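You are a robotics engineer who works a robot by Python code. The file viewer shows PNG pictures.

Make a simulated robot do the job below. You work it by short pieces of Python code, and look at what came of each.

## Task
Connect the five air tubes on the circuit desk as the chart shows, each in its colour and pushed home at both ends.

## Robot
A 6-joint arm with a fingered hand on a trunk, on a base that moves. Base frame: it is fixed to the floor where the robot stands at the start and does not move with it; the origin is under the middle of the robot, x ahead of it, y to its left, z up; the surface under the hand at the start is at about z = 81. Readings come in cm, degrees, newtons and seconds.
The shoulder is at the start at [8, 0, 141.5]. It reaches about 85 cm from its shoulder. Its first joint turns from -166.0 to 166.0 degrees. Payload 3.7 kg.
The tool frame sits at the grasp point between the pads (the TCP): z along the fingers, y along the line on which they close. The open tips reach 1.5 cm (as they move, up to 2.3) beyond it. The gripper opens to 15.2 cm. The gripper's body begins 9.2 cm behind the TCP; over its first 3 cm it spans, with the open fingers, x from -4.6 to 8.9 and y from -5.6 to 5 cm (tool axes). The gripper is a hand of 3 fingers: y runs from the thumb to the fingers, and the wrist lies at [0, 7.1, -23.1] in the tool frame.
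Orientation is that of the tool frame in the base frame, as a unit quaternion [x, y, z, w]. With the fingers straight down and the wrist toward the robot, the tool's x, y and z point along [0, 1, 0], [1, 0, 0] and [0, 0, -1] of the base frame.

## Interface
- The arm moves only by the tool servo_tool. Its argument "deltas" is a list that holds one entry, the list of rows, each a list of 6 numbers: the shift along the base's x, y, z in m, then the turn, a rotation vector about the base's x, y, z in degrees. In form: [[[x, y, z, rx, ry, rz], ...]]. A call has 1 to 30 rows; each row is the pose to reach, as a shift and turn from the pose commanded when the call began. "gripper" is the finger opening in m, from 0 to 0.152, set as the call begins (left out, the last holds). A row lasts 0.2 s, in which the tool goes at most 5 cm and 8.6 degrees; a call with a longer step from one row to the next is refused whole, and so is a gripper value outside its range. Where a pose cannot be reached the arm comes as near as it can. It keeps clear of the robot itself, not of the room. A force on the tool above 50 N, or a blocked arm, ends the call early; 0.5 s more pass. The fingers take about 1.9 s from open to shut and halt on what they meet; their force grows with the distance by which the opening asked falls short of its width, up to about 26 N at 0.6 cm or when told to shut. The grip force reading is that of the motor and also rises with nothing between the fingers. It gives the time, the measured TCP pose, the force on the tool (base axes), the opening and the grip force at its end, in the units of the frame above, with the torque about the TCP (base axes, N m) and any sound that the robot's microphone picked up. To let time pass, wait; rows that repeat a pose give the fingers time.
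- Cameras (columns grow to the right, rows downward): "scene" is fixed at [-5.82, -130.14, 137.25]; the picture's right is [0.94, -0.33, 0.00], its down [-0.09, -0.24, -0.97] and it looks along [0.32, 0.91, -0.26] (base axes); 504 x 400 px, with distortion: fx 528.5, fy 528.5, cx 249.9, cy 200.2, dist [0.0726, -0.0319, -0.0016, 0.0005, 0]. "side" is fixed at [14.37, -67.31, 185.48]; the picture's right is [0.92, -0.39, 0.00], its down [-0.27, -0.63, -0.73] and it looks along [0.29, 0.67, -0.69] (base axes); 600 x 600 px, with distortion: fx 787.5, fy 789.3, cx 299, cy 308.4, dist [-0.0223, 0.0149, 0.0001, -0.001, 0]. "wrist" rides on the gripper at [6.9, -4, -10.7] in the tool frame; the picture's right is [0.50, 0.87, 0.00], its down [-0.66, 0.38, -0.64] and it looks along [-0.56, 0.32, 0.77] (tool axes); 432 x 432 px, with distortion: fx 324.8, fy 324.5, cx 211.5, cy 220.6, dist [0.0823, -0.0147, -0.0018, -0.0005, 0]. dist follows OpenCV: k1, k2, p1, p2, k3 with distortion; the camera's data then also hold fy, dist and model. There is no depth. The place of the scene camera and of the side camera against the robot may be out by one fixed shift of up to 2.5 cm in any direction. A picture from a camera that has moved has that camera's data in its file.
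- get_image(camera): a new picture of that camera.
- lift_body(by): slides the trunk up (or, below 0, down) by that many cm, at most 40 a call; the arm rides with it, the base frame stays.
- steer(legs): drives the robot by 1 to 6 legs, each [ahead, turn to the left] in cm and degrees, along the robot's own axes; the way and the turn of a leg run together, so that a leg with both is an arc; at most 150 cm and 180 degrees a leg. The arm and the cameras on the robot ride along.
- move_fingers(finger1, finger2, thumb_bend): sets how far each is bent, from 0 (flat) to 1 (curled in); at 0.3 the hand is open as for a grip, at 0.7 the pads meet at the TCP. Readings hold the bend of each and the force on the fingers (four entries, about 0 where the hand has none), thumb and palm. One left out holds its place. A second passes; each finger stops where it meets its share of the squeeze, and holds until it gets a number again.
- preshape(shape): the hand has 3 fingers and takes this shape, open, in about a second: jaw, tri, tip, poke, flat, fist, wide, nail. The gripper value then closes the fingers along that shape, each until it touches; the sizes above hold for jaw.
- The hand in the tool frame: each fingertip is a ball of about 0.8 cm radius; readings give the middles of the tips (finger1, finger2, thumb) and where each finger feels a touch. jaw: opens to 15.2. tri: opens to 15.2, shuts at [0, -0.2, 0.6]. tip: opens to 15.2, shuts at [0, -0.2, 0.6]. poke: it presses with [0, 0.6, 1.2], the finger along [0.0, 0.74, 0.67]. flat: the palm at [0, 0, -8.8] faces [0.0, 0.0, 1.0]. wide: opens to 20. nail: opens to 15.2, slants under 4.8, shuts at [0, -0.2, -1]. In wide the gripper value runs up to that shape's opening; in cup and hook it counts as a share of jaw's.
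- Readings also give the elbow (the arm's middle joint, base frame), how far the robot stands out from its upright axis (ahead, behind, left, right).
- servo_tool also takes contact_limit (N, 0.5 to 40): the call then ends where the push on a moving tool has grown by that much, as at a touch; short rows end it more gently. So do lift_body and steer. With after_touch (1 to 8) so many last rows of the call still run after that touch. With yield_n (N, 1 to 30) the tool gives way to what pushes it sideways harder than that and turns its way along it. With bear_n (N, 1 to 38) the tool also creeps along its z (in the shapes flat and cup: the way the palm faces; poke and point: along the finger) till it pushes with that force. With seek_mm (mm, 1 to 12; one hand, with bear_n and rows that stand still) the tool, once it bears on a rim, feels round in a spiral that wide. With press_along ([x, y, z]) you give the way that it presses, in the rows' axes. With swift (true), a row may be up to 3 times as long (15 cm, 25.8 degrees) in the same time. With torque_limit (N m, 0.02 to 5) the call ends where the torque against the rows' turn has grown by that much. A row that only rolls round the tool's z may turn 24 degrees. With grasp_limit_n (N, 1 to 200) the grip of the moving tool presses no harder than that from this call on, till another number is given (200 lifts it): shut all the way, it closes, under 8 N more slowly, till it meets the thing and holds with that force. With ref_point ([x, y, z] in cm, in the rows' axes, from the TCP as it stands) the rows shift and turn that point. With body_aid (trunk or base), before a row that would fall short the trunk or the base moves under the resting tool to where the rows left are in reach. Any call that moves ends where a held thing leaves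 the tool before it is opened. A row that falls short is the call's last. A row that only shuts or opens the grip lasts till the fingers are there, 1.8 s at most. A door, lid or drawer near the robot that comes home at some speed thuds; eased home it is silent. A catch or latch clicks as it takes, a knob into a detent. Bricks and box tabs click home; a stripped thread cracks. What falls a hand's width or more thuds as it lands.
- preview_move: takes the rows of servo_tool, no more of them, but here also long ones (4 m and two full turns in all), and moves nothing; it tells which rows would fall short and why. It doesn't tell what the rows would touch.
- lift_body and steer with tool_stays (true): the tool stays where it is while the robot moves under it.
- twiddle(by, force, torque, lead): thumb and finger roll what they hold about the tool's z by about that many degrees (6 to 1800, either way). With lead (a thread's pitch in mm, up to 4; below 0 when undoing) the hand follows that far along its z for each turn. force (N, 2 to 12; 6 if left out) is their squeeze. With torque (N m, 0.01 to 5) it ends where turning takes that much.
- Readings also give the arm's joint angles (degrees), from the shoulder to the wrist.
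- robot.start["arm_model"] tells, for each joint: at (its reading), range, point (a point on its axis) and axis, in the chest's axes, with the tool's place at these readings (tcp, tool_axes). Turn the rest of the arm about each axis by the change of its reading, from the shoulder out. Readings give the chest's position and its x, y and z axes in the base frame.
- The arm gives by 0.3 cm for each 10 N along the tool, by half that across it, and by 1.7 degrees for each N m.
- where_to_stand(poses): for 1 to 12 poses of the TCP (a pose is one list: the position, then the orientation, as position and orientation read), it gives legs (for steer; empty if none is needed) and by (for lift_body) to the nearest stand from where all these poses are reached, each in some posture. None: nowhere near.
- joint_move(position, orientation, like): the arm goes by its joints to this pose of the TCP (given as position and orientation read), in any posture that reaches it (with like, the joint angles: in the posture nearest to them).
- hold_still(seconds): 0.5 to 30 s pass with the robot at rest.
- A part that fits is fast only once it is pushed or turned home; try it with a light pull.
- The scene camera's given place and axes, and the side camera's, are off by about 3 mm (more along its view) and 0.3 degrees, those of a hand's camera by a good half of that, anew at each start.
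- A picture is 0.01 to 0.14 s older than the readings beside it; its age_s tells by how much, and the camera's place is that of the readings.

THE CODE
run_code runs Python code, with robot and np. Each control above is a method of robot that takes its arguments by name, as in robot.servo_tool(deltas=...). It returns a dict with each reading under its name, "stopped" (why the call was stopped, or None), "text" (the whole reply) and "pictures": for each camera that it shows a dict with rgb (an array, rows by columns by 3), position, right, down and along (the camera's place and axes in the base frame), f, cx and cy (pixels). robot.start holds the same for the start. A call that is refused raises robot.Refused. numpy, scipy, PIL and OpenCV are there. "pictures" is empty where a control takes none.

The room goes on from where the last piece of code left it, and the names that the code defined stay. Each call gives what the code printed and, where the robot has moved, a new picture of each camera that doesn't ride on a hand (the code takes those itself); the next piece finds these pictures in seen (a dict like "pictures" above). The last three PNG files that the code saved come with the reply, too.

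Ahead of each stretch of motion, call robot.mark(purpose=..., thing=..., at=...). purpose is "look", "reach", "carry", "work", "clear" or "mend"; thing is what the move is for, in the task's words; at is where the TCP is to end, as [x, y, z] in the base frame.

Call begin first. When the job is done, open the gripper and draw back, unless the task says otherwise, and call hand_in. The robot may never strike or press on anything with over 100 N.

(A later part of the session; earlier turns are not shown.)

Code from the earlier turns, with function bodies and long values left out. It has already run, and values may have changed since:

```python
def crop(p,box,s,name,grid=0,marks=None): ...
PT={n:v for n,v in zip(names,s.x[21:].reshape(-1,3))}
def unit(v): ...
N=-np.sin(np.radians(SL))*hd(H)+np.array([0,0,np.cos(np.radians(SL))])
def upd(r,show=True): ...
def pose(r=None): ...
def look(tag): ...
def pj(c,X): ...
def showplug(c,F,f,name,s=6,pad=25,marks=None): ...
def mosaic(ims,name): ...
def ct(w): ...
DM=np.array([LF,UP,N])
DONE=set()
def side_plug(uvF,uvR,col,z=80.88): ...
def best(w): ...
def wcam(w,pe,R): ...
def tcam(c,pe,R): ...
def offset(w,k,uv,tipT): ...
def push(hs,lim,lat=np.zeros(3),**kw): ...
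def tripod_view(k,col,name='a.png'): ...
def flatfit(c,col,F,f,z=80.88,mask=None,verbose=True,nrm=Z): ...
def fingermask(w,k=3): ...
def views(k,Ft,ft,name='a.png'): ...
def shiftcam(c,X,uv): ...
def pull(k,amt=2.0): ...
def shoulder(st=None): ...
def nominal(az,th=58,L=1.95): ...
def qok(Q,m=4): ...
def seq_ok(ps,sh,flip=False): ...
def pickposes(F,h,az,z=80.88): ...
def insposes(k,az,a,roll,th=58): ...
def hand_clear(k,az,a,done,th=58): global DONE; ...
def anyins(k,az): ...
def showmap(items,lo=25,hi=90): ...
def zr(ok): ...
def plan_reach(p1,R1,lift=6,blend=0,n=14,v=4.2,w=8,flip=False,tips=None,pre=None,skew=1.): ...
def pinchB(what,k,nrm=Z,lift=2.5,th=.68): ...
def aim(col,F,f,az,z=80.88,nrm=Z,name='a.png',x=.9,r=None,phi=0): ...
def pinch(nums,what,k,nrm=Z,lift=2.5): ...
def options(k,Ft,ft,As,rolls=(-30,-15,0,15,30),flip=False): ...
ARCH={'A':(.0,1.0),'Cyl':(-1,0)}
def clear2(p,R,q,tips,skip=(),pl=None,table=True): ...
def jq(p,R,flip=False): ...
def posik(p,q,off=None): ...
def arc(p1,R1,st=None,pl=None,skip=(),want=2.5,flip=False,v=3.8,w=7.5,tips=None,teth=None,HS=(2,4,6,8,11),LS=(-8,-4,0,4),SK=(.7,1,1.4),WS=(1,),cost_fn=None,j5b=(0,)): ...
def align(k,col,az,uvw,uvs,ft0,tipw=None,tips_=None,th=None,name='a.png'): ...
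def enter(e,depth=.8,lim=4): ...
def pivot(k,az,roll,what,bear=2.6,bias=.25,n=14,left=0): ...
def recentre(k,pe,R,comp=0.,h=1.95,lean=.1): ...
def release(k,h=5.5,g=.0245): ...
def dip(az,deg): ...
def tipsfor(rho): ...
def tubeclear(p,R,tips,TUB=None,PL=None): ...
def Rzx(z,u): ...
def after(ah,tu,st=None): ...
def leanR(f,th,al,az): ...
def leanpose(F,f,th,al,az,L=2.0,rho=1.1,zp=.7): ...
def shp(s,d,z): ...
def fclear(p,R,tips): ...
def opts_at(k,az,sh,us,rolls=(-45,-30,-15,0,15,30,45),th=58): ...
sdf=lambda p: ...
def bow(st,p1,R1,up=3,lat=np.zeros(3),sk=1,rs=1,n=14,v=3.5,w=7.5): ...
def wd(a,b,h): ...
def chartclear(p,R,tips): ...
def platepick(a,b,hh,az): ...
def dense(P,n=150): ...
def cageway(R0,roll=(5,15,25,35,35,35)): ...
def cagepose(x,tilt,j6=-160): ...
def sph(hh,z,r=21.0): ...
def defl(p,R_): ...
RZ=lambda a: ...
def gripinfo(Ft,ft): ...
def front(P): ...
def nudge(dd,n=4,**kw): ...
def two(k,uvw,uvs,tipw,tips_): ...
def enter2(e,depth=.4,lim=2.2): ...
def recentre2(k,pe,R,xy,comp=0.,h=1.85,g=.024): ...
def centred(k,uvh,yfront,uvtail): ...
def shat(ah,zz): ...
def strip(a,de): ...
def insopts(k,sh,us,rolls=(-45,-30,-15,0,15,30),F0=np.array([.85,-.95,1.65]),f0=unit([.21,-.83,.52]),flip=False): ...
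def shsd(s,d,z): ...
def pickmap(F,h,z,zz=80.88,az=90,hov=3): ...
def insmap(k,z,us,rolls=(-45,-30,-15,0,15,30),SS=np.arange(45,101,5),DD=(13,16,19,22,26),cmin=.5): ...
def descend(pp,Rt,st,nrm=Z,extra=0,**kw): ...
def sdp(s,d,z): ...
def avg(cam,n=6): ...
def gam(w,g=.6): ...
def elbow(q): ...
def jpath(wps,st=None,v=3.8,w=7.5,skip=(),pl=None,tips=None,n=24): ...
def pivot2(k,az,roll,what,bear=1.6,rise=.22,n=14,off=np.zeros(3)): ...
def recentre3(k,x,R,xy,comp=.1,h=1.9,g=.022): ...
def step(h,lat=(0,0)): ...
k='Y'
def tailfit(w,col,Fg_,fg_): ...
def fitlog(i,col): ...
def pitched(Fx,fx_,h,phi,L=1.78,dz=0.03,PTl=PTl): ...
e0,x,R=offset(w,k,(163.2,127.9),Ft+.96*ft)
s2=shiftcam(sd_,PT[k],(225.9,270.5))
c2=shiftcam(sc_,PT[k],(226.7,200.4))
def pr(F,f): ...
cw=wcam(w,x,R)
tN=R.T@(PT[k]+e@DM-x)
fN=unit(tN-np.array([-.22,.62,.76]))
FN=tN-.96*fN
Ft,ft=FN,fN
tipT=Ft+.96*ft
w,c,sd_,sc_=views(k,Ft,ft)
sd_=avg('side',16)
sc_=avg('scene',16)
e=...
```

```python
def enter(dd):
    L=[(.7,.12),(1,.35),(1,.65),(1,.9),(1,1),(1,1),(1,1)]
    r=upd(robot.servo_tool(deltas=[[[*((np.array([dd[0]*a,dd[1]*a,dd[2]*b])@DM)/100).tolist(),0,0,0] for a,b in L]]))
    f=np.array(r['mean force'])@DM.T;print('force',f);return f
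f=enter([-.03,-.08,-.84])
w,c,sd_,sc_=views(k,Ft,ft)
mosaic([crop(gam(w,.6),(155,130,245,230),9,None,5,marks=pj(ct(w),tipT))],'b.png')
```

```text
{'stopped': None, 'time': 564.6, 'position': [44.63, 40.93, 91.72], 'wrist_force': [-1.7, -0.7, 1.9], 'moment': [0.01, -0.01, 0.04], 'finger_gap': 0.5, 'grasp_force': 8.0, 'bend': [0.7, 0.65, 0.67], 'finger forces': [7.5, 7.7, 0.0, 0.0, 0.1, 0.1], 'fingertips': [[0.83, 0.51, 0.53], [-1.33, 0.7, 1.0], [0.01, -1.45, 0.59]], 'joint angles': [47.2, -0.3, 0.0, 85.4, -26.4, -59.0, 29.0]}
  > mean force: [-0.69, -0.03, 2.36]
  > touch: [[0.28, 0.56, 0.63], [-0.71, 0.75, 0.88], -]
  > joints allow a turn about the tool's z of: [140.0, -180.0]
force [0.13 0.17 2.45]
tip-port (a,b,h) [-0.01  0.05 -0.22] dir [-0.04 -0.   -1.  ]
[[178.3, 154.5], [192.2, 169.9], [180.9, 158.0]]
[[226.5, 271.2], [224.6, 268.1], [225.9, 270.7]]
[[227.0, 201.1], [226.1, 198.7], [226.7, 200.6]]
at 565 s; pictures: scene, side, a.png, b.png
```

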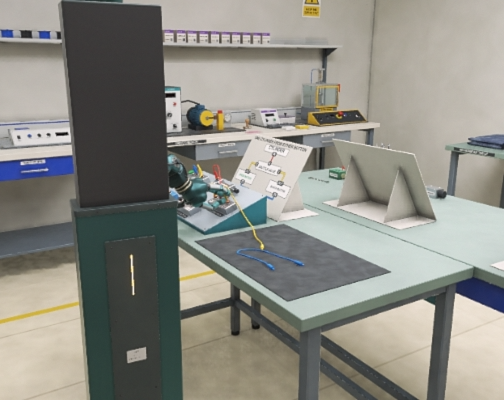

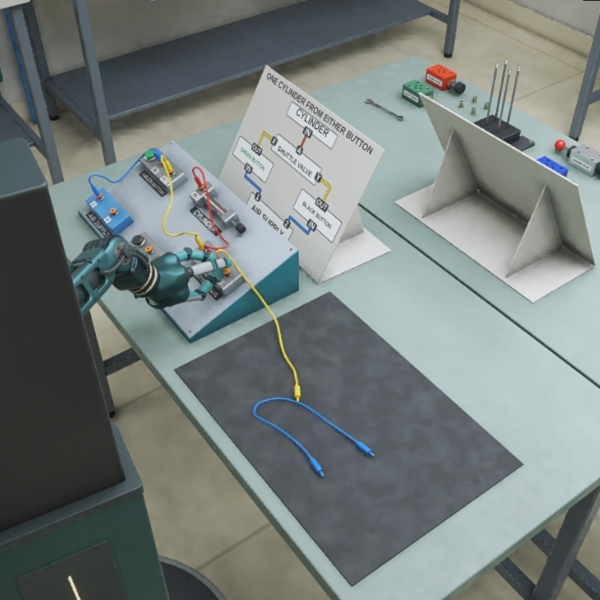

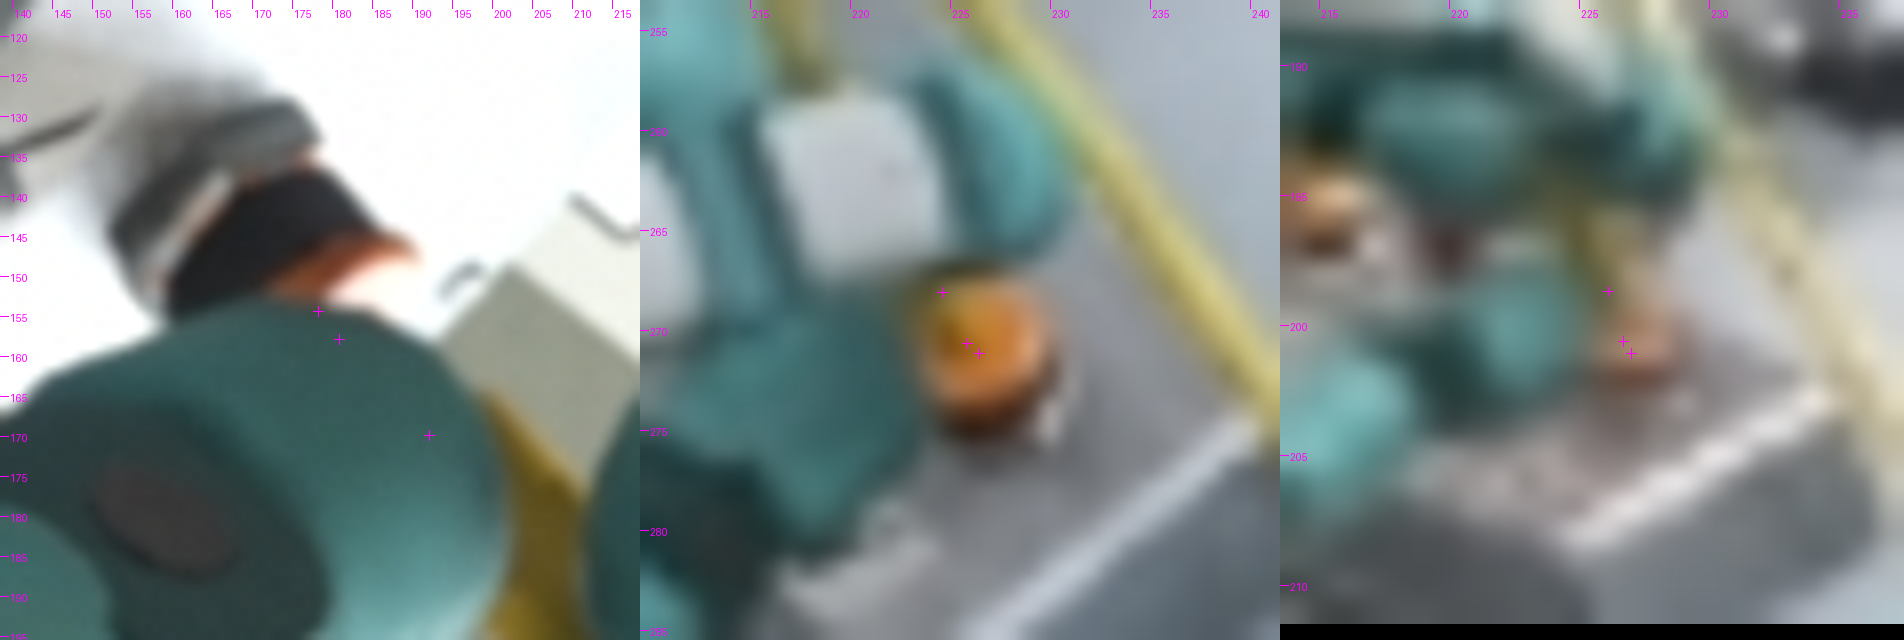

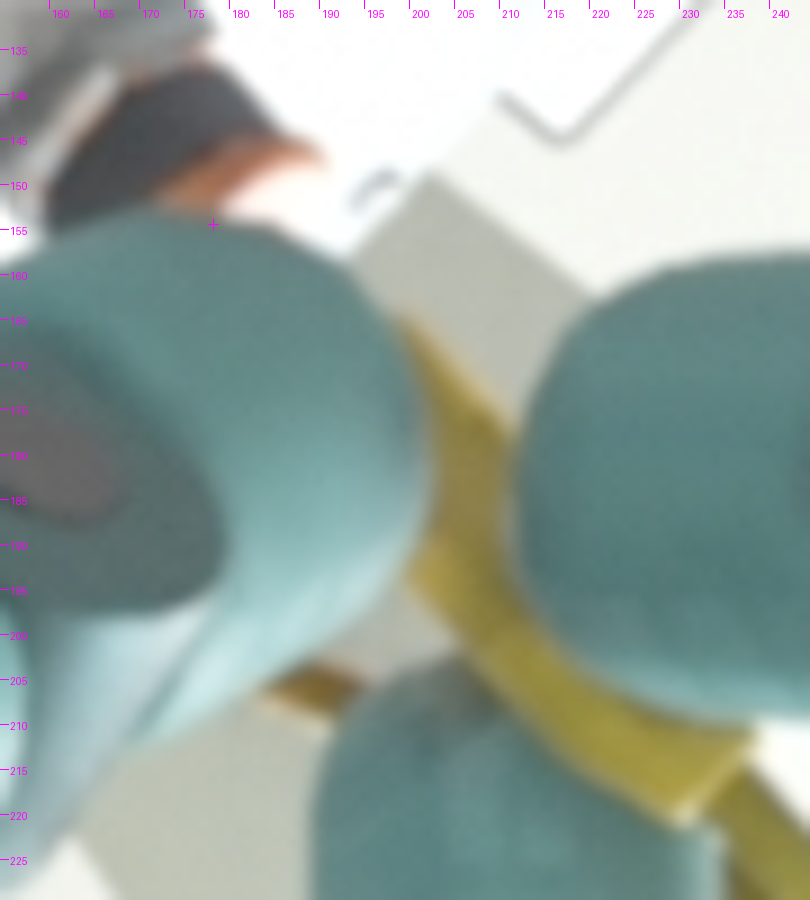

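```python
r=upd(robot.servo_tool(deltas=[[[*((np.array([0,0,-.44*t])@DM)/100).tolist(),0,0,0] for t in (.2,.45,.7,.9,1,1,1)]]));print(np.array(r['mean force'])@DM.T)
w,c,sd_,sc_=views(k,Ft,ft)
```

```text
{'stopped': None, 'time': 566.1, 'position': [44.63, 40.99, 91.55], 'wrist_force': [-2.0, 0.0, 5.1], 'moment': [0.04, -0.03, 0.01], 'finger_gap': 0.51, 'grasp_force': 7.7, 'bend': [0.7, 0.65, 0.67], 'finger forces': [7.4, 7.3, 0.0, 0.1, 0.0, 0.0], 'fingertips': [[0.83, 0.51, 0.53], [-1.35, 0.75, 0.97], [0.01, -1.45, 0.59]], 'joint angles': [47.3, -0.2, 0.0, 84.6, -26.6, -58.3, 29.3]}
  > mean force: [-1.97, -0.05, 5.42]
  > touch: [[0.11, 0.53, 0.7], [-0.73, 0.82, 0.99], -]
  > joints allow a turn about the tool's z of: [140.0, -180.0]
[0.39 0.04 5.75]
tip-port (a,b,h) [-0.04 -0.02 -0.4 ] dir [-0.04  0.   -1.  ]
[[178.3, 154.5], [192.2, 169.9], [184.5, 160.6]]
[[226.6, 272.1], [224.8, 269.0], [225.9, 270.7]]
[[227.1, 201.6], [226.2, 199.3], [226.7, 200.6]]
at 566 s; pictures: scene, side, a.png
```

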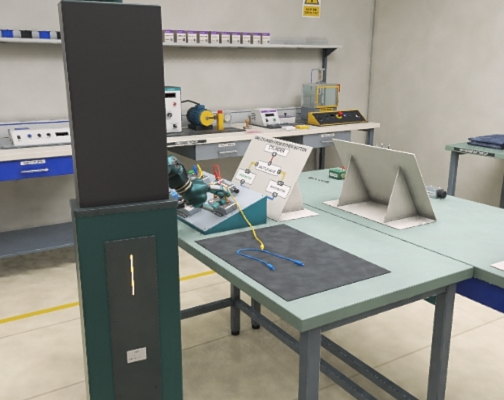

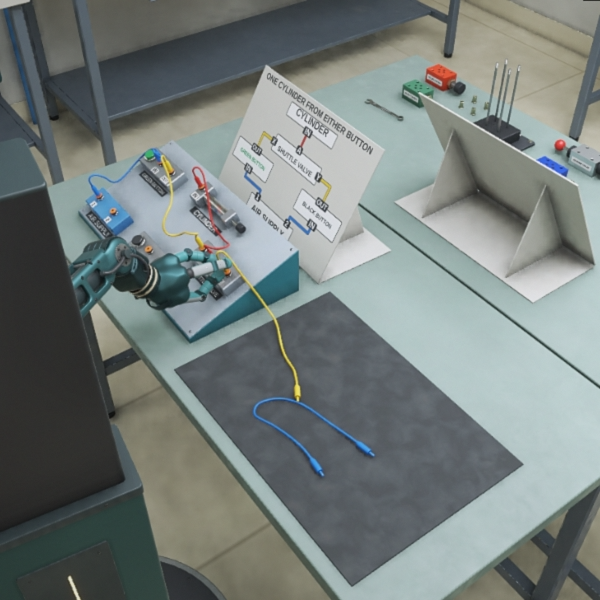

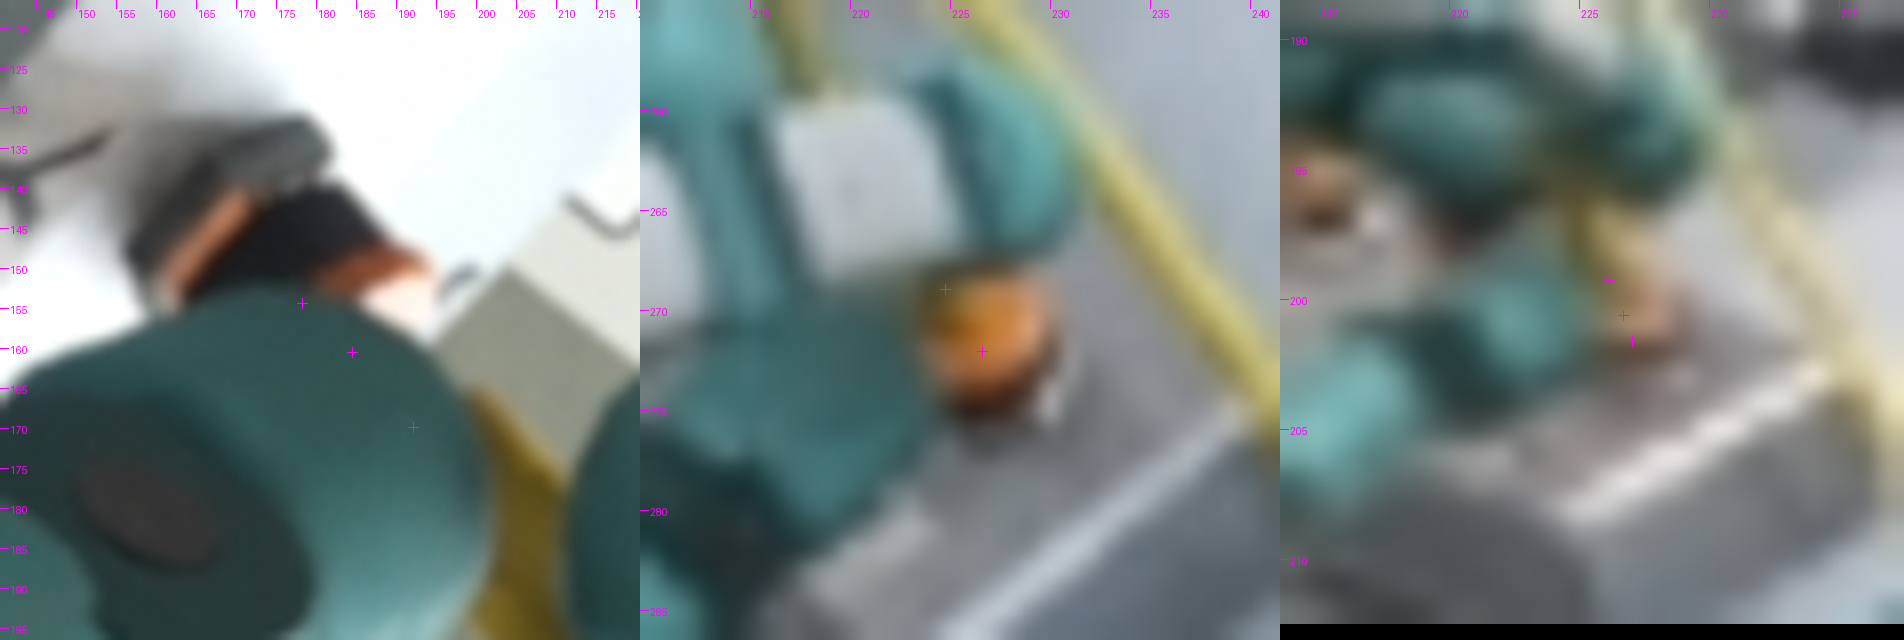

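```python
f=step(-.09)
w=look('entered Y')
if 5.5<f[2]<8 and np.hypot(f[0],f[1])<2:
    w,c,pe,R=pivot2(k,90,-42,'yellow plug in SHUTTLE Y: turn the hand upright',bear=2.0,rise=.15)
    crop(gam(w,.75),(0,0,432,432),2.3,'b.png',50)
```

```text
{'stopped': None, 'time': 567.2, 'position': [44.81, 40.83, 91.52], 'wrist_force': [-3.9, -0.2, 6.0], 'moment': [0.02, -0.07, -0.02], 'finger_gap': 0.5, 'grasp_force': 7.7, 'bend': [0.7, 0.65, 0.67], 'finger forces': [8.0, 7.5, 0.0, 0.0, 0.2, 0.0], 'fingertips': [[0.83, 0.51, 0.53], [-1.35, 0.75, 0.97], [0.01, -1.45, 0.59]], 'joint angles': [47.5, -0.1, 0.0, 84.3, -26.5, -58.0, 29.1]}
  > mean force: [-2.93, 0.26, 5.48]
  > touch: [[0.19, 0.5, 0.66], [-0.75, 0.74, 0.78], -]
  > joints allow a turn about the tool's z of: [140.0, -180.0]
force [ 0.91 -0.75  6.11]
pinch-port [-0.12  0.03  2.48] [-0.27  0.62  0.73]
rows 15 worst 0.0 maxstep 7.0 min [  47.   -0.   71.  -26. -109.   29.] max [ 63.  28.  87.  22. -58.  46.] end [  63.   28.   71.   22. -109.   46.]
[(np.float64(-0.5580414325658192), 'archA'), (np.float64(-0.5255682233293821), 'archA')]
{'stopped': None, 'time': 570.6, 'position': [44.91, 41.32, 92.12], 'wrist_force': [0.4, -1.0, 3.5], 'moment': [0.01, -0.1, 0.01], 'finger_gap': 0.3, 'grasp_force': 8.3, 'bend': [0.71, 0.65, 0.67], 'finger forces': [8.6, 8.4, 0.0, 0.0, 0.1, 0.1], 'fingertips': [[0.63, 0.23, 0.41], [-1.35, 0.72, 0.96], [0.01, -1.45, 0.59]], 'joint angles': [62.5, 28.4, 0.0, 69.4, 21.5, -108.3, 45.6]}
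  > touch: [[0.08, 0.52, 0.82], [-0.92, 0.51, 0.95], -]
  > joints allow a turn about the tool's z of: [120.0, -30.0]
force [-1.06  1.35  3.23]
centre-port [ 0.34 -0.52  2.28] z [-0.   -0.01 -1.  ]
port axis in tool [-0.08  0.63  2.89]
at 571 s; pictures: scene, side, a.png, b.png
```

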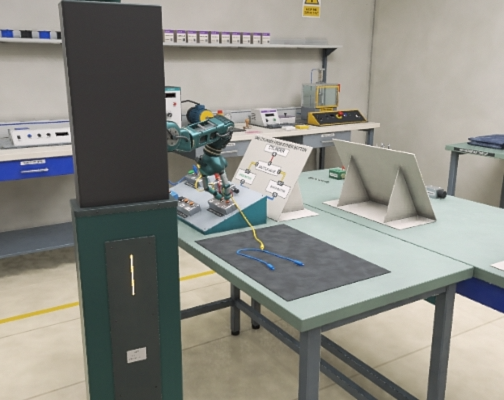

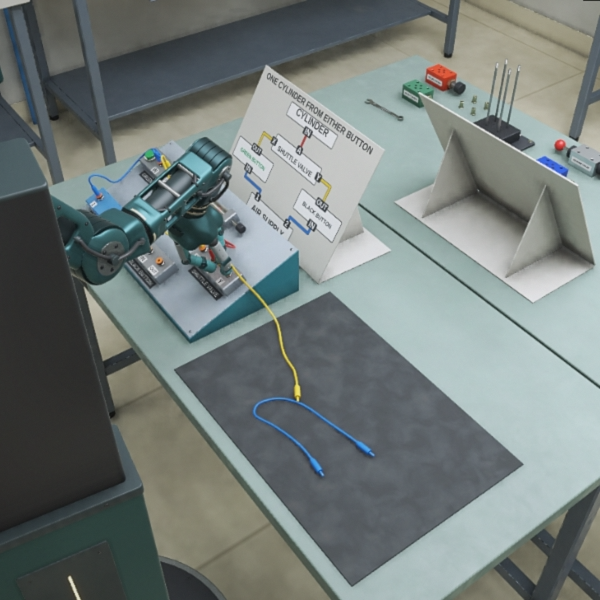

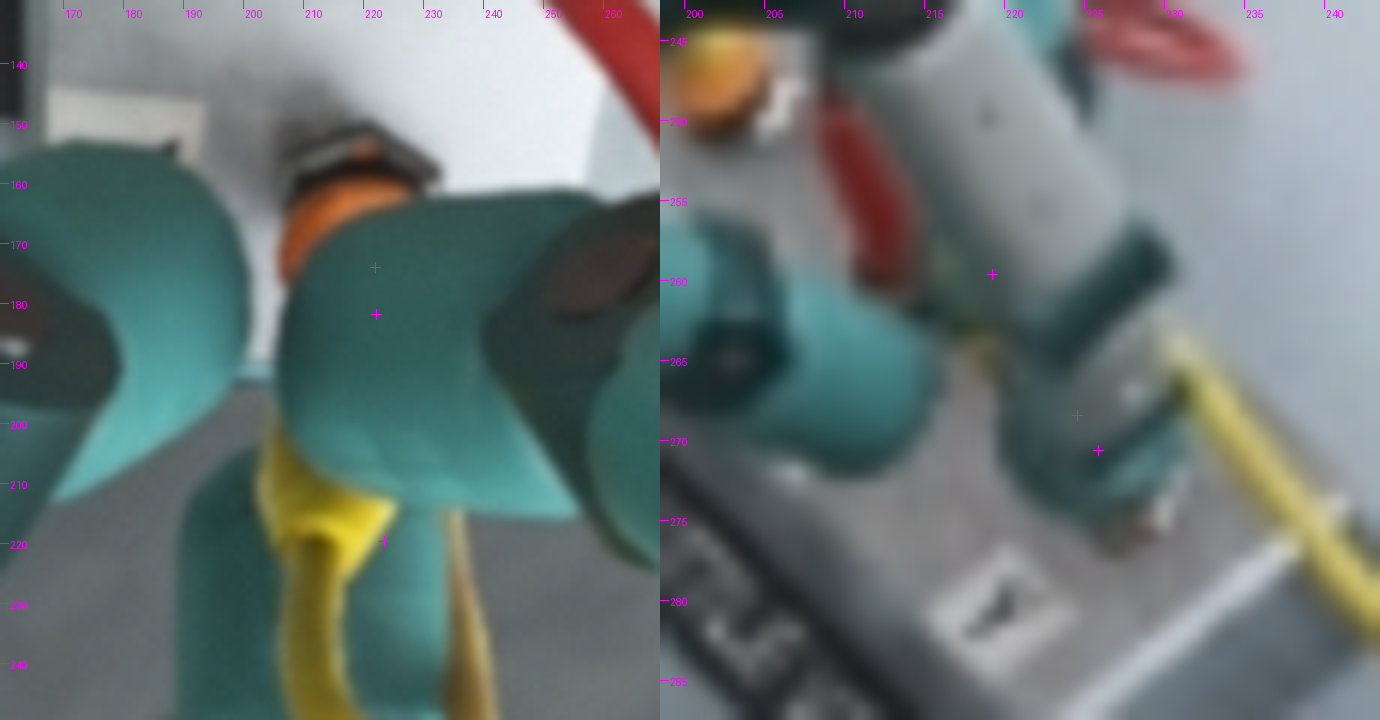

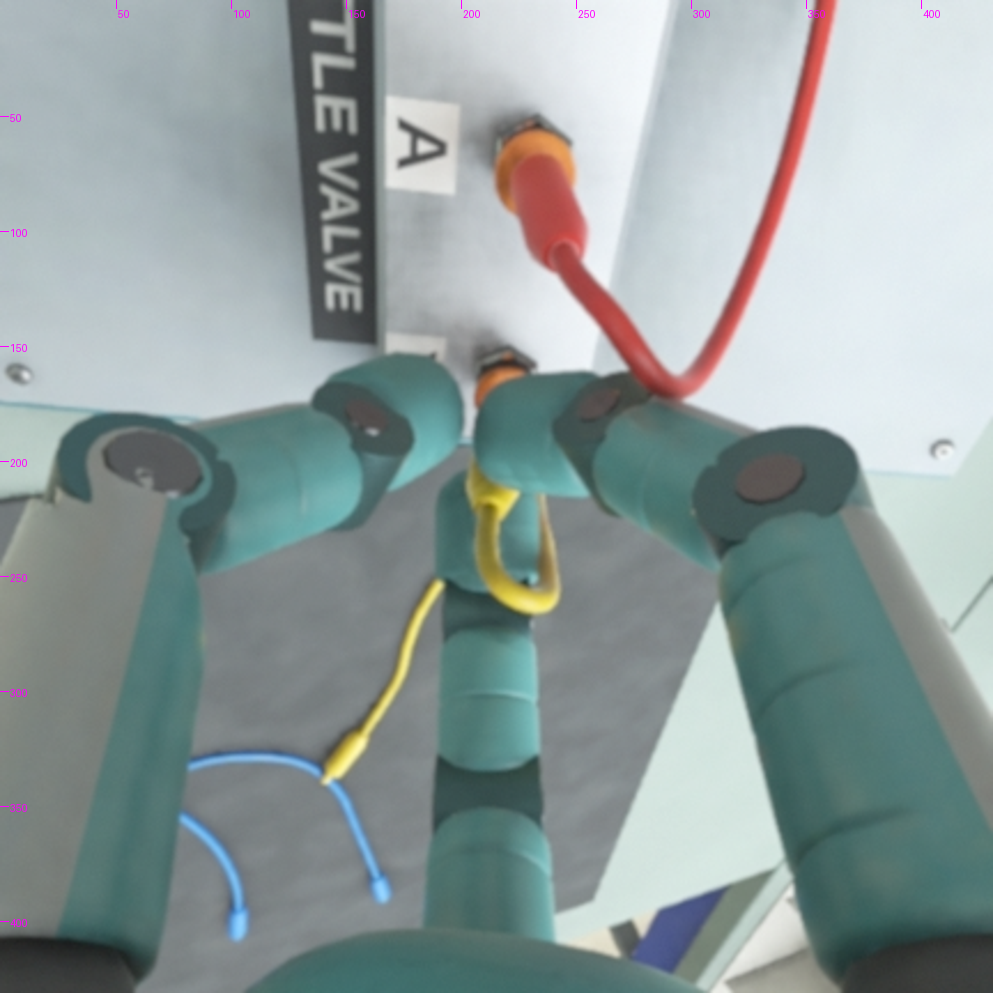

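```python
e_,x,R=offset(w,k,(220.4,173.4),np.zeros(3));a=R.T@(PT[k]-x);print('port in tool',a)
w,c,pe,R=recentre3(k,x,R,(a[0]-.05,a[1]-.08),comp=.1,h=2.0)
crop(gam(w,.7),(165,130,275,275),6.5,'b.png',5)
```

```text
tip-port [ 0.32 -0.44  2.91] (readings only [ 0.34 -0.52  2.9 ] )
port in tool [-0.1   0.55  2.91]
{'stopped': None, 'time': 572.3, 'position': [45.55, 41.12, 92.02], 'wrist_force': [-0.6, -0.2, -0.6], 'moment': [0.02, -0.02, 0.03], 'finger_gap': 2.09, 'grasp_force': 0.1, 'bend': [0.64, 0.64, 0.65], 'finger forces': [0.0, 0.0, 0.1, 0.0, 0.0, 0.1], 'fingertips': [[1.67, 1.04, 0.63], [-1.72, 0.99, 0.55], [0.02, -1.94, 0.66]], 'joint angles': [63.3, 28.9, 0.0, 68.1, 21.4, -107.8, 44.6]}
  > joints allow a turn about the tool's z of: [120.0, -220.0]
centre-port [ 0.01 -0.03  1.94] z [ 0.   -0.01 -1.  ]
at 572 s; pictures: scene, side, a.png, b.png
```

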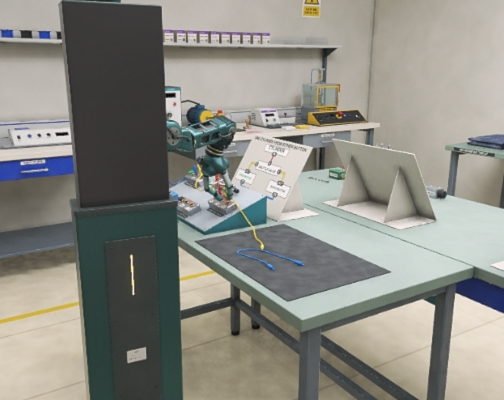

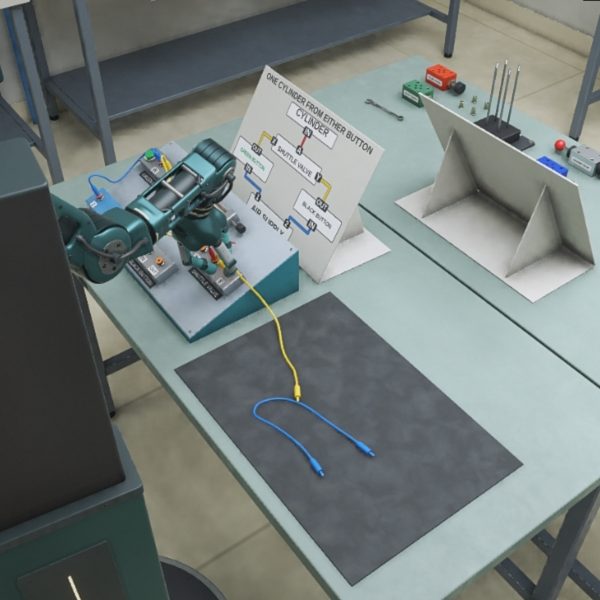

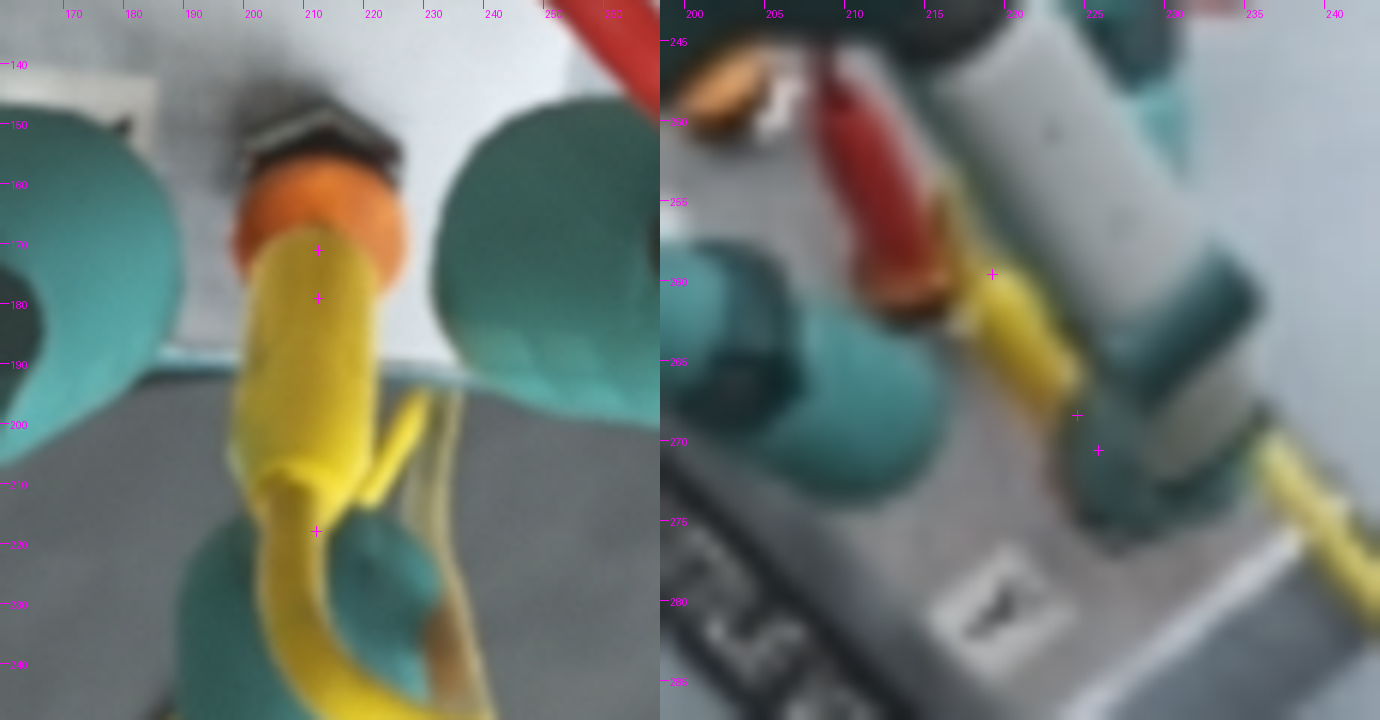

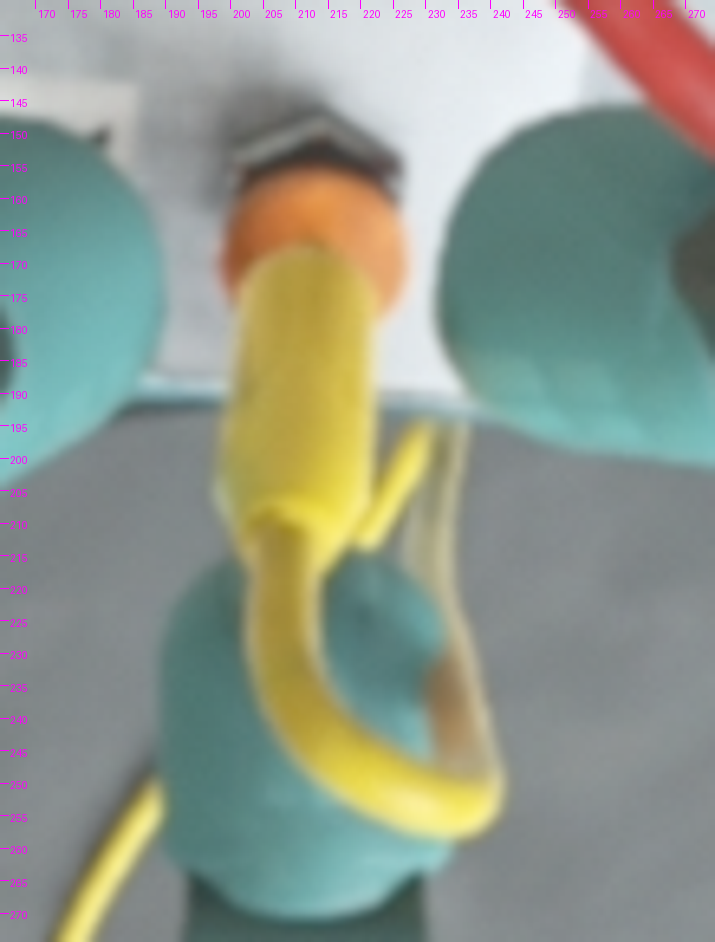

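```python
ax=centred(k,(212.8,170.0),166.8,(208.2,213.0))
Sd=avg('side',8);e_,x,R2=offset(w,k,(212.8,170.0),np.zeros(3))
for dv in (np.zeros(3),ax*[1,1,0]):
    A0=PT[k]+.65*N;A1=PT[k]+3.45*N+R@dv*1.75;print(pj(shiftcam(Sd,PT[k],(225.9,270.5)),np.array([A0,A1])))
crop(gam(Sd,.8),(208,248,234,274),30,'a.png',2)
```

```text
gap 0.57 tilt 3.2 axis at tips [ 0.05 -0.1   0.62] port [0.07 0.02 2.56] [ 0.18  0.   -0.05 -0.37]
tip-port [-0.04 -0.03  2.59] (readings only [ 0.01 -0.03  2.56] )
[[224.7  268.49]
 [219.41 259.65]]
[[224.7  268.49]
 [218.47 259.6 ]]
at 572 s; pictures: a.png
```

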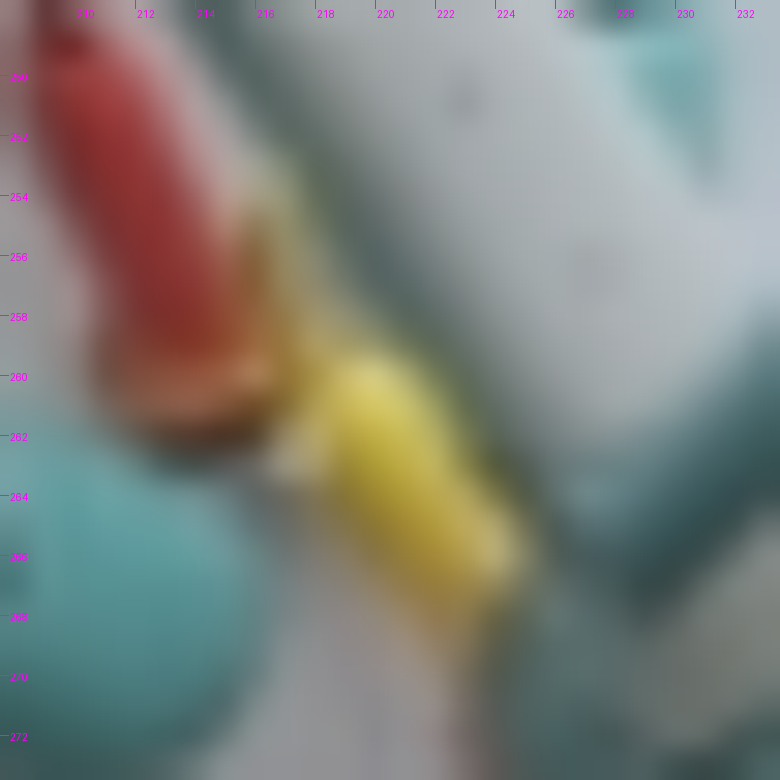

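```python
def close3(k,ax,what,up=0):
    d=R@np.array([ax[0],ax[1],0])+up*N
    robot.mark(purpose='work',thing=what,at=(pose()[0]-.6*N).tolist())
    r=upd(robot.servo_tool(deltas=[[[*(d*t/100).tolist(),0,0,0] for t in (.6,1,1,1)]],gripper=0,grasp_limit_n=200))
    print(np.array(r['wrist_force'])@DM.T);return r
r=close3(k,ax,'push the yellow plug home in SHUTTLE Y')
w,c,pe,R=tripod_view(k,None)
```

```text
{'stopped': None, 'time': 574.4, 'position': [45.39, 41.35, 91.89], 'wrist_force': [1.3, 1.7, 0.1], 'moment': [0.07, -0.02, 0.03], 'finger_gap': 0.06, 'grasp_force': 26.2, 'bend': [0.69, 0.68, 0.7], 'finger forces': [23.6, 25.1, 0.0, 0.0, 24.7, 0.0], 'fingertips': [[0.79, 0.48, 0.78], [-1.0, 0.66, 0.78], [-0.02, -0.74, 0.62]], 'joint angles': [63.1, 28.8, 0.0, 68.1, 21.4, -107.6, 44.7]}
  > mean force: [0.81, 0.28, 0.13]
  > touch: [[0.33, 0.31, 0.74], [-0.58, 0.41, 0.66], [-0.13, -0.29, 0.58]]
  > joints allow a turn about the tool's z of: [120.0, -220.0]
[ 1.36  1.58 -0.47]
centre-port [ 0.22 -0.2   1.91] z [ 0.   -0.01 -1.  ]
at 574 s; pictures: scene, side, a.png
```

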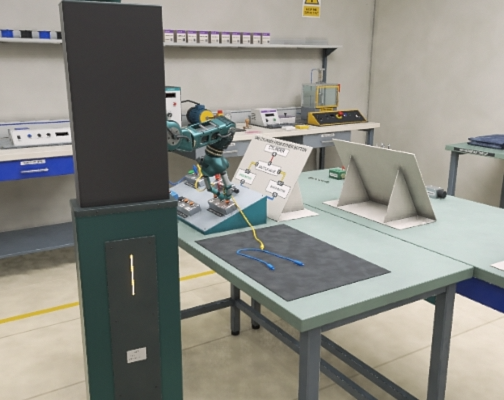

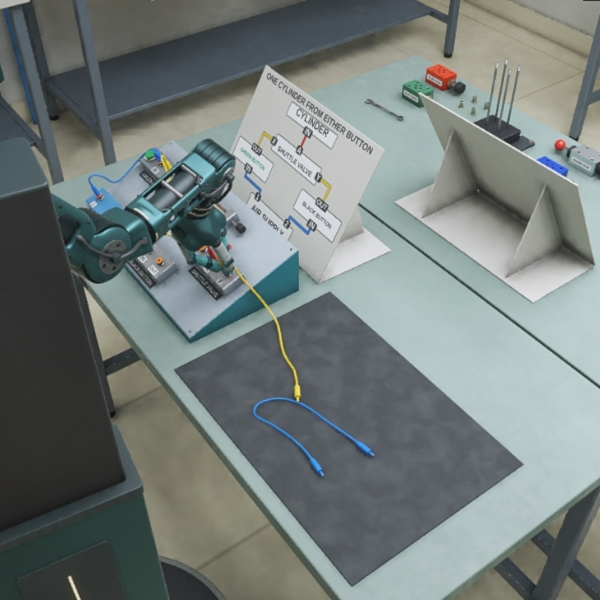

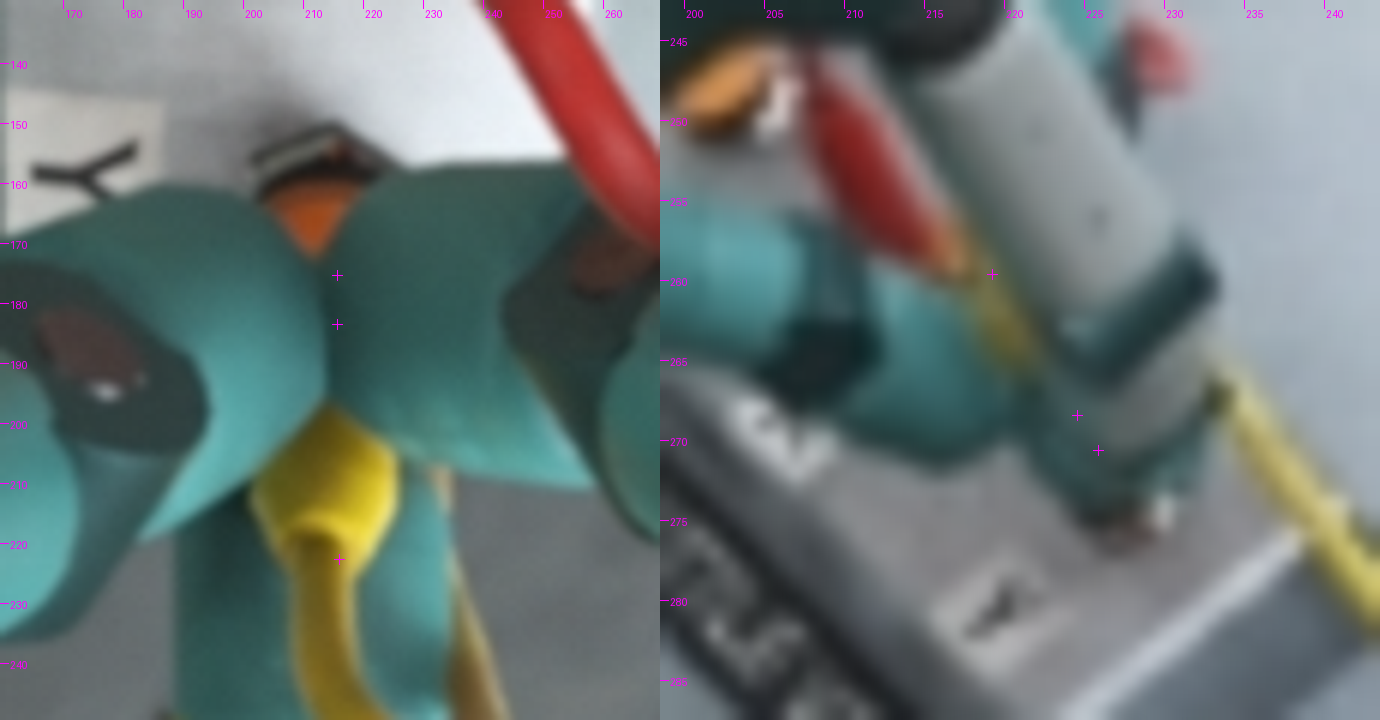

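```python
r=push([-.05,-.3,-.7,-1.1,-1.5,-1.8,-2,-2],26,np.array([-.03,.08,0])@DM)
f=np.array(r['wrist_force'])@DM.T;print(f)
w,c,pe,R=tripod_view(k,None)
if 'snap' in r['text']:
    r=pull(k,(f[2]+6.5)/14.8)
    w,c,pe,R=tripod_view(k,None,'b.png')
```

```text
{'stopped': None, 'time': 576.1, 'position': [45.6, 41.33, 91.23], 'wrist_force': [-7.7, -2.2, 21.1], 'moment': [-0.1, -0.01, -0.05], 'finger_gap': 0.1, 'grasp_force': 25.5, 'bend': [0.7, 0.68, 0.7], 'finger forces': [28.1, 30.5, 0.1, 0.0, 29.6, 0.0], 'fingertips': [[0.82, 0.4, 0.56], [-1.13, 0.62, 0.66], [0.01, -0.78, 0.6]], 'joint angles': [63.2, 30.1, 0.0, 63.7, 21.1, -104.6, 43.4]}
  > touch: [[0.27, 0.24, 0.57], [-0.55, 0.32, 0.63], [-0.1, -0.3, 0.58]]
  > joints allow a turn about the tool's z of: [120.0, -220.0]
  > heard: snap
[-0.41 -0.3  22.56]
centre-port [ 0.25 -0.18  1.22] z [ 0.  0. -1.]
{'stopped': None, 'time': 577.4, 'position': [45.6, 41.27, 91.44], 'wrist_force': [5.1, 3.0, -5.3], 'moment': [0.07, -0.01, 0.03], 'finger_gap': 0.03, 'grasp_force': 26.2, 'bend': [0.69, 0.68, 0.7], 'finger forces': [24.2, 25.0, 0.0, 0.1, 24.0, 0.0], 'fingertips': [[0.81, 0.49, 0.61], [-1.07, 0.69, 0.74], [0.01, -0.74, 0.6]], 'joint angles': [63.2, 28.9, 0.0, 67.1, 21.4, -106.9, 44.4]}
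  > mean force: [4.45, 2.74, -4.99]
  > touch: [[0.29, 0.28, 0.76], [-0.63, 0.39, 0.71], [-0.14, -0.21, 0.58]]
  > joints allow a turn about the tool's z of: [120.0, -220.0]
[ 1.78  3.49 -6.91] travel 0.20195171787591137
centre-port [ 0.17 -0.14  1.46] z [ 0.   -0.01 -1.  ]
at 577 s; pictures: scene, side, a.png, b.png
```

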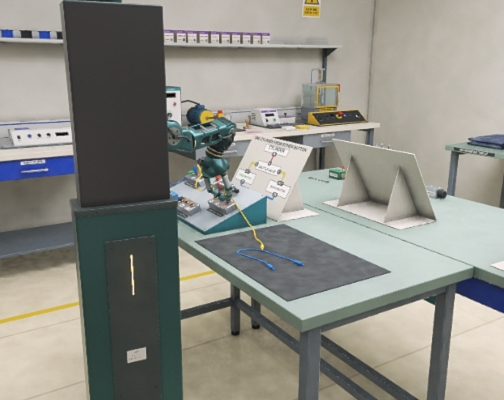

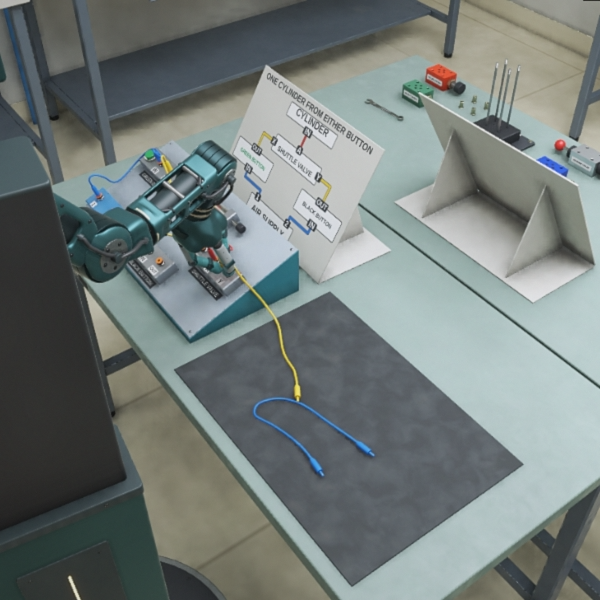

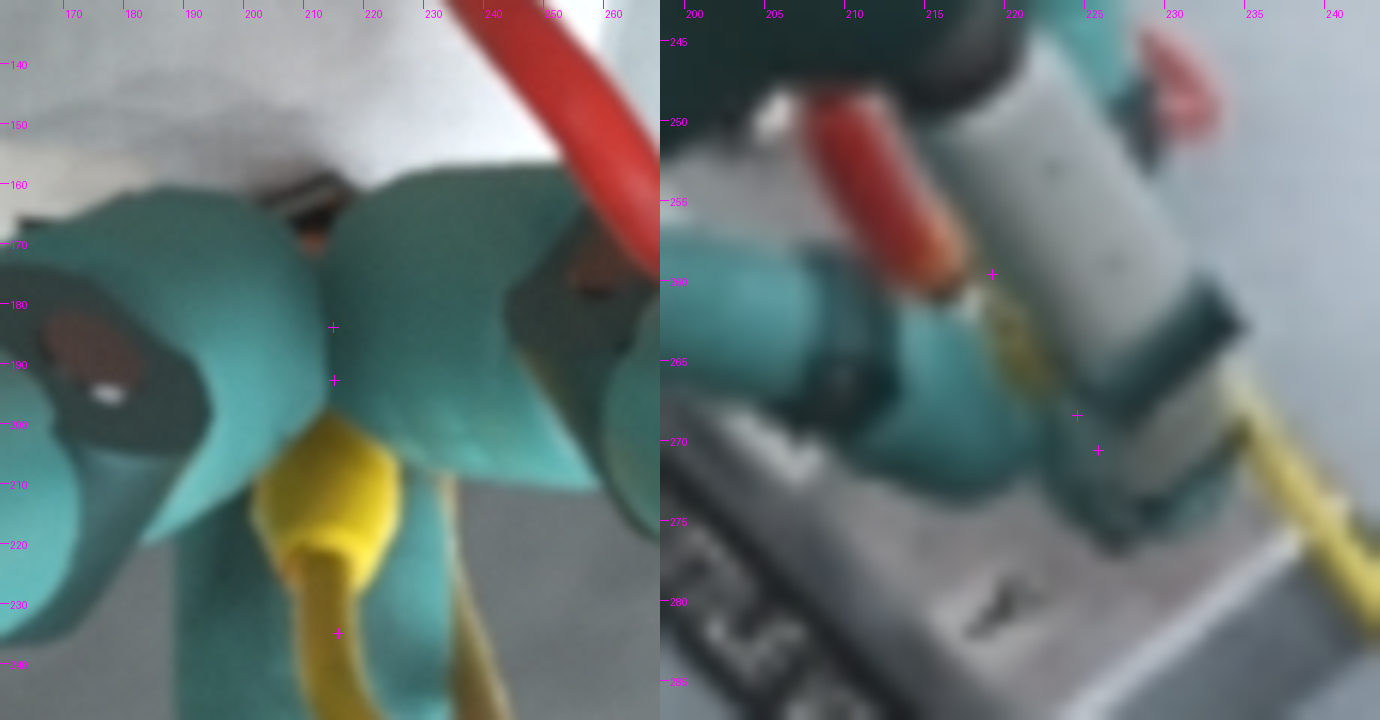

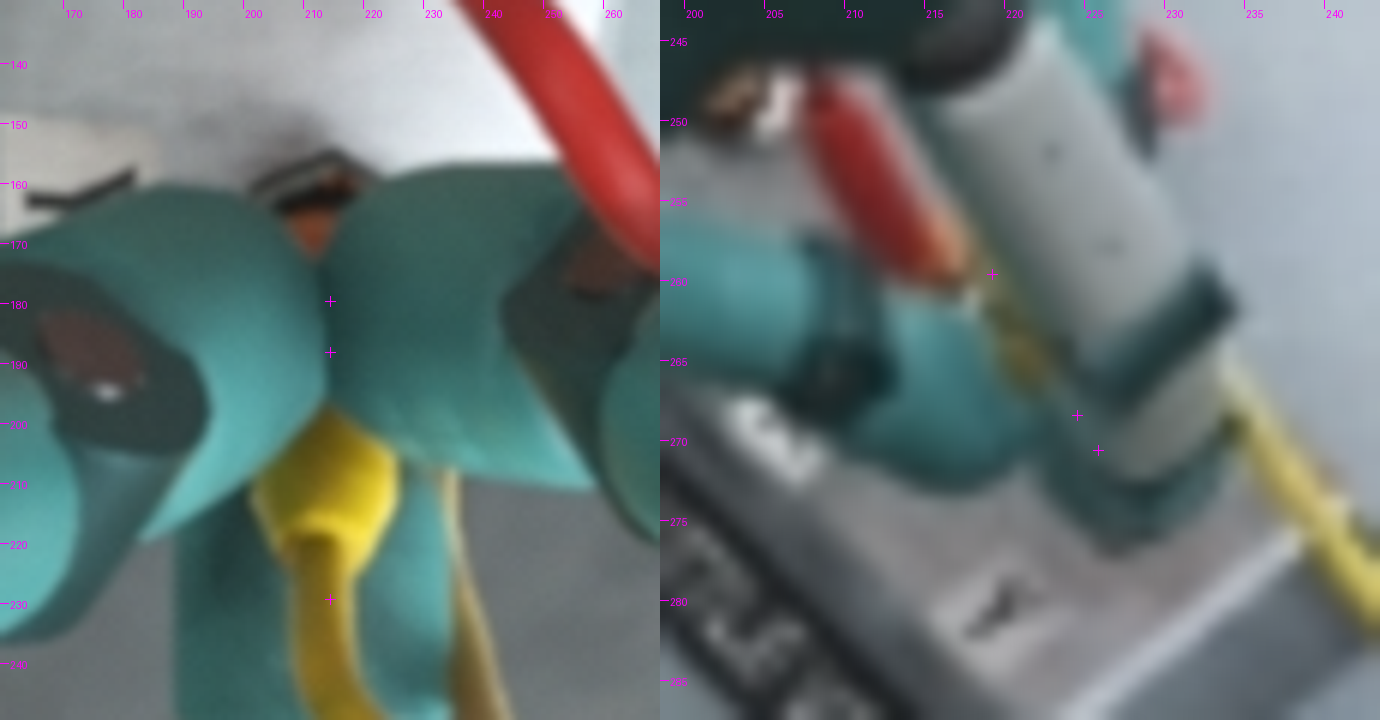

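```python
DONE.add('Y');ARCH['Y']=(-.8,.4)
sd_=avg('side',16);sc_=avg('scene',16);w=look('from Y');pe,R=best(w);c=wcam(w,pe,R)
F,f=side_plug((297.7,396.5),(297,385),'y');print(np.round(sdf(F),1))
Fw,fw=flatfit(c,'y',F,f,80.88,fingermask(w))
mosaic([showplug(sd_,F,f,None,18,12),showplug(c,Fw,fw,None,16,12),showplug(sc_,F,f,None,24,8)],'a.png')
crop(gam(sd_,.8),(190,230,400,490),4,'b.png',20)
```

```text
F [49.62 14.42 80.88] f [-31.38 -94.95  -0.01] head -108.3 rms 0.75 {}
[ 43.5 -17.4]
F [49.48 14.46 80.88] f [-32.2  -94.67   0.04] head -108.8 rms 0.58 {}
at 577 s; pictures: a.png, b.png
```

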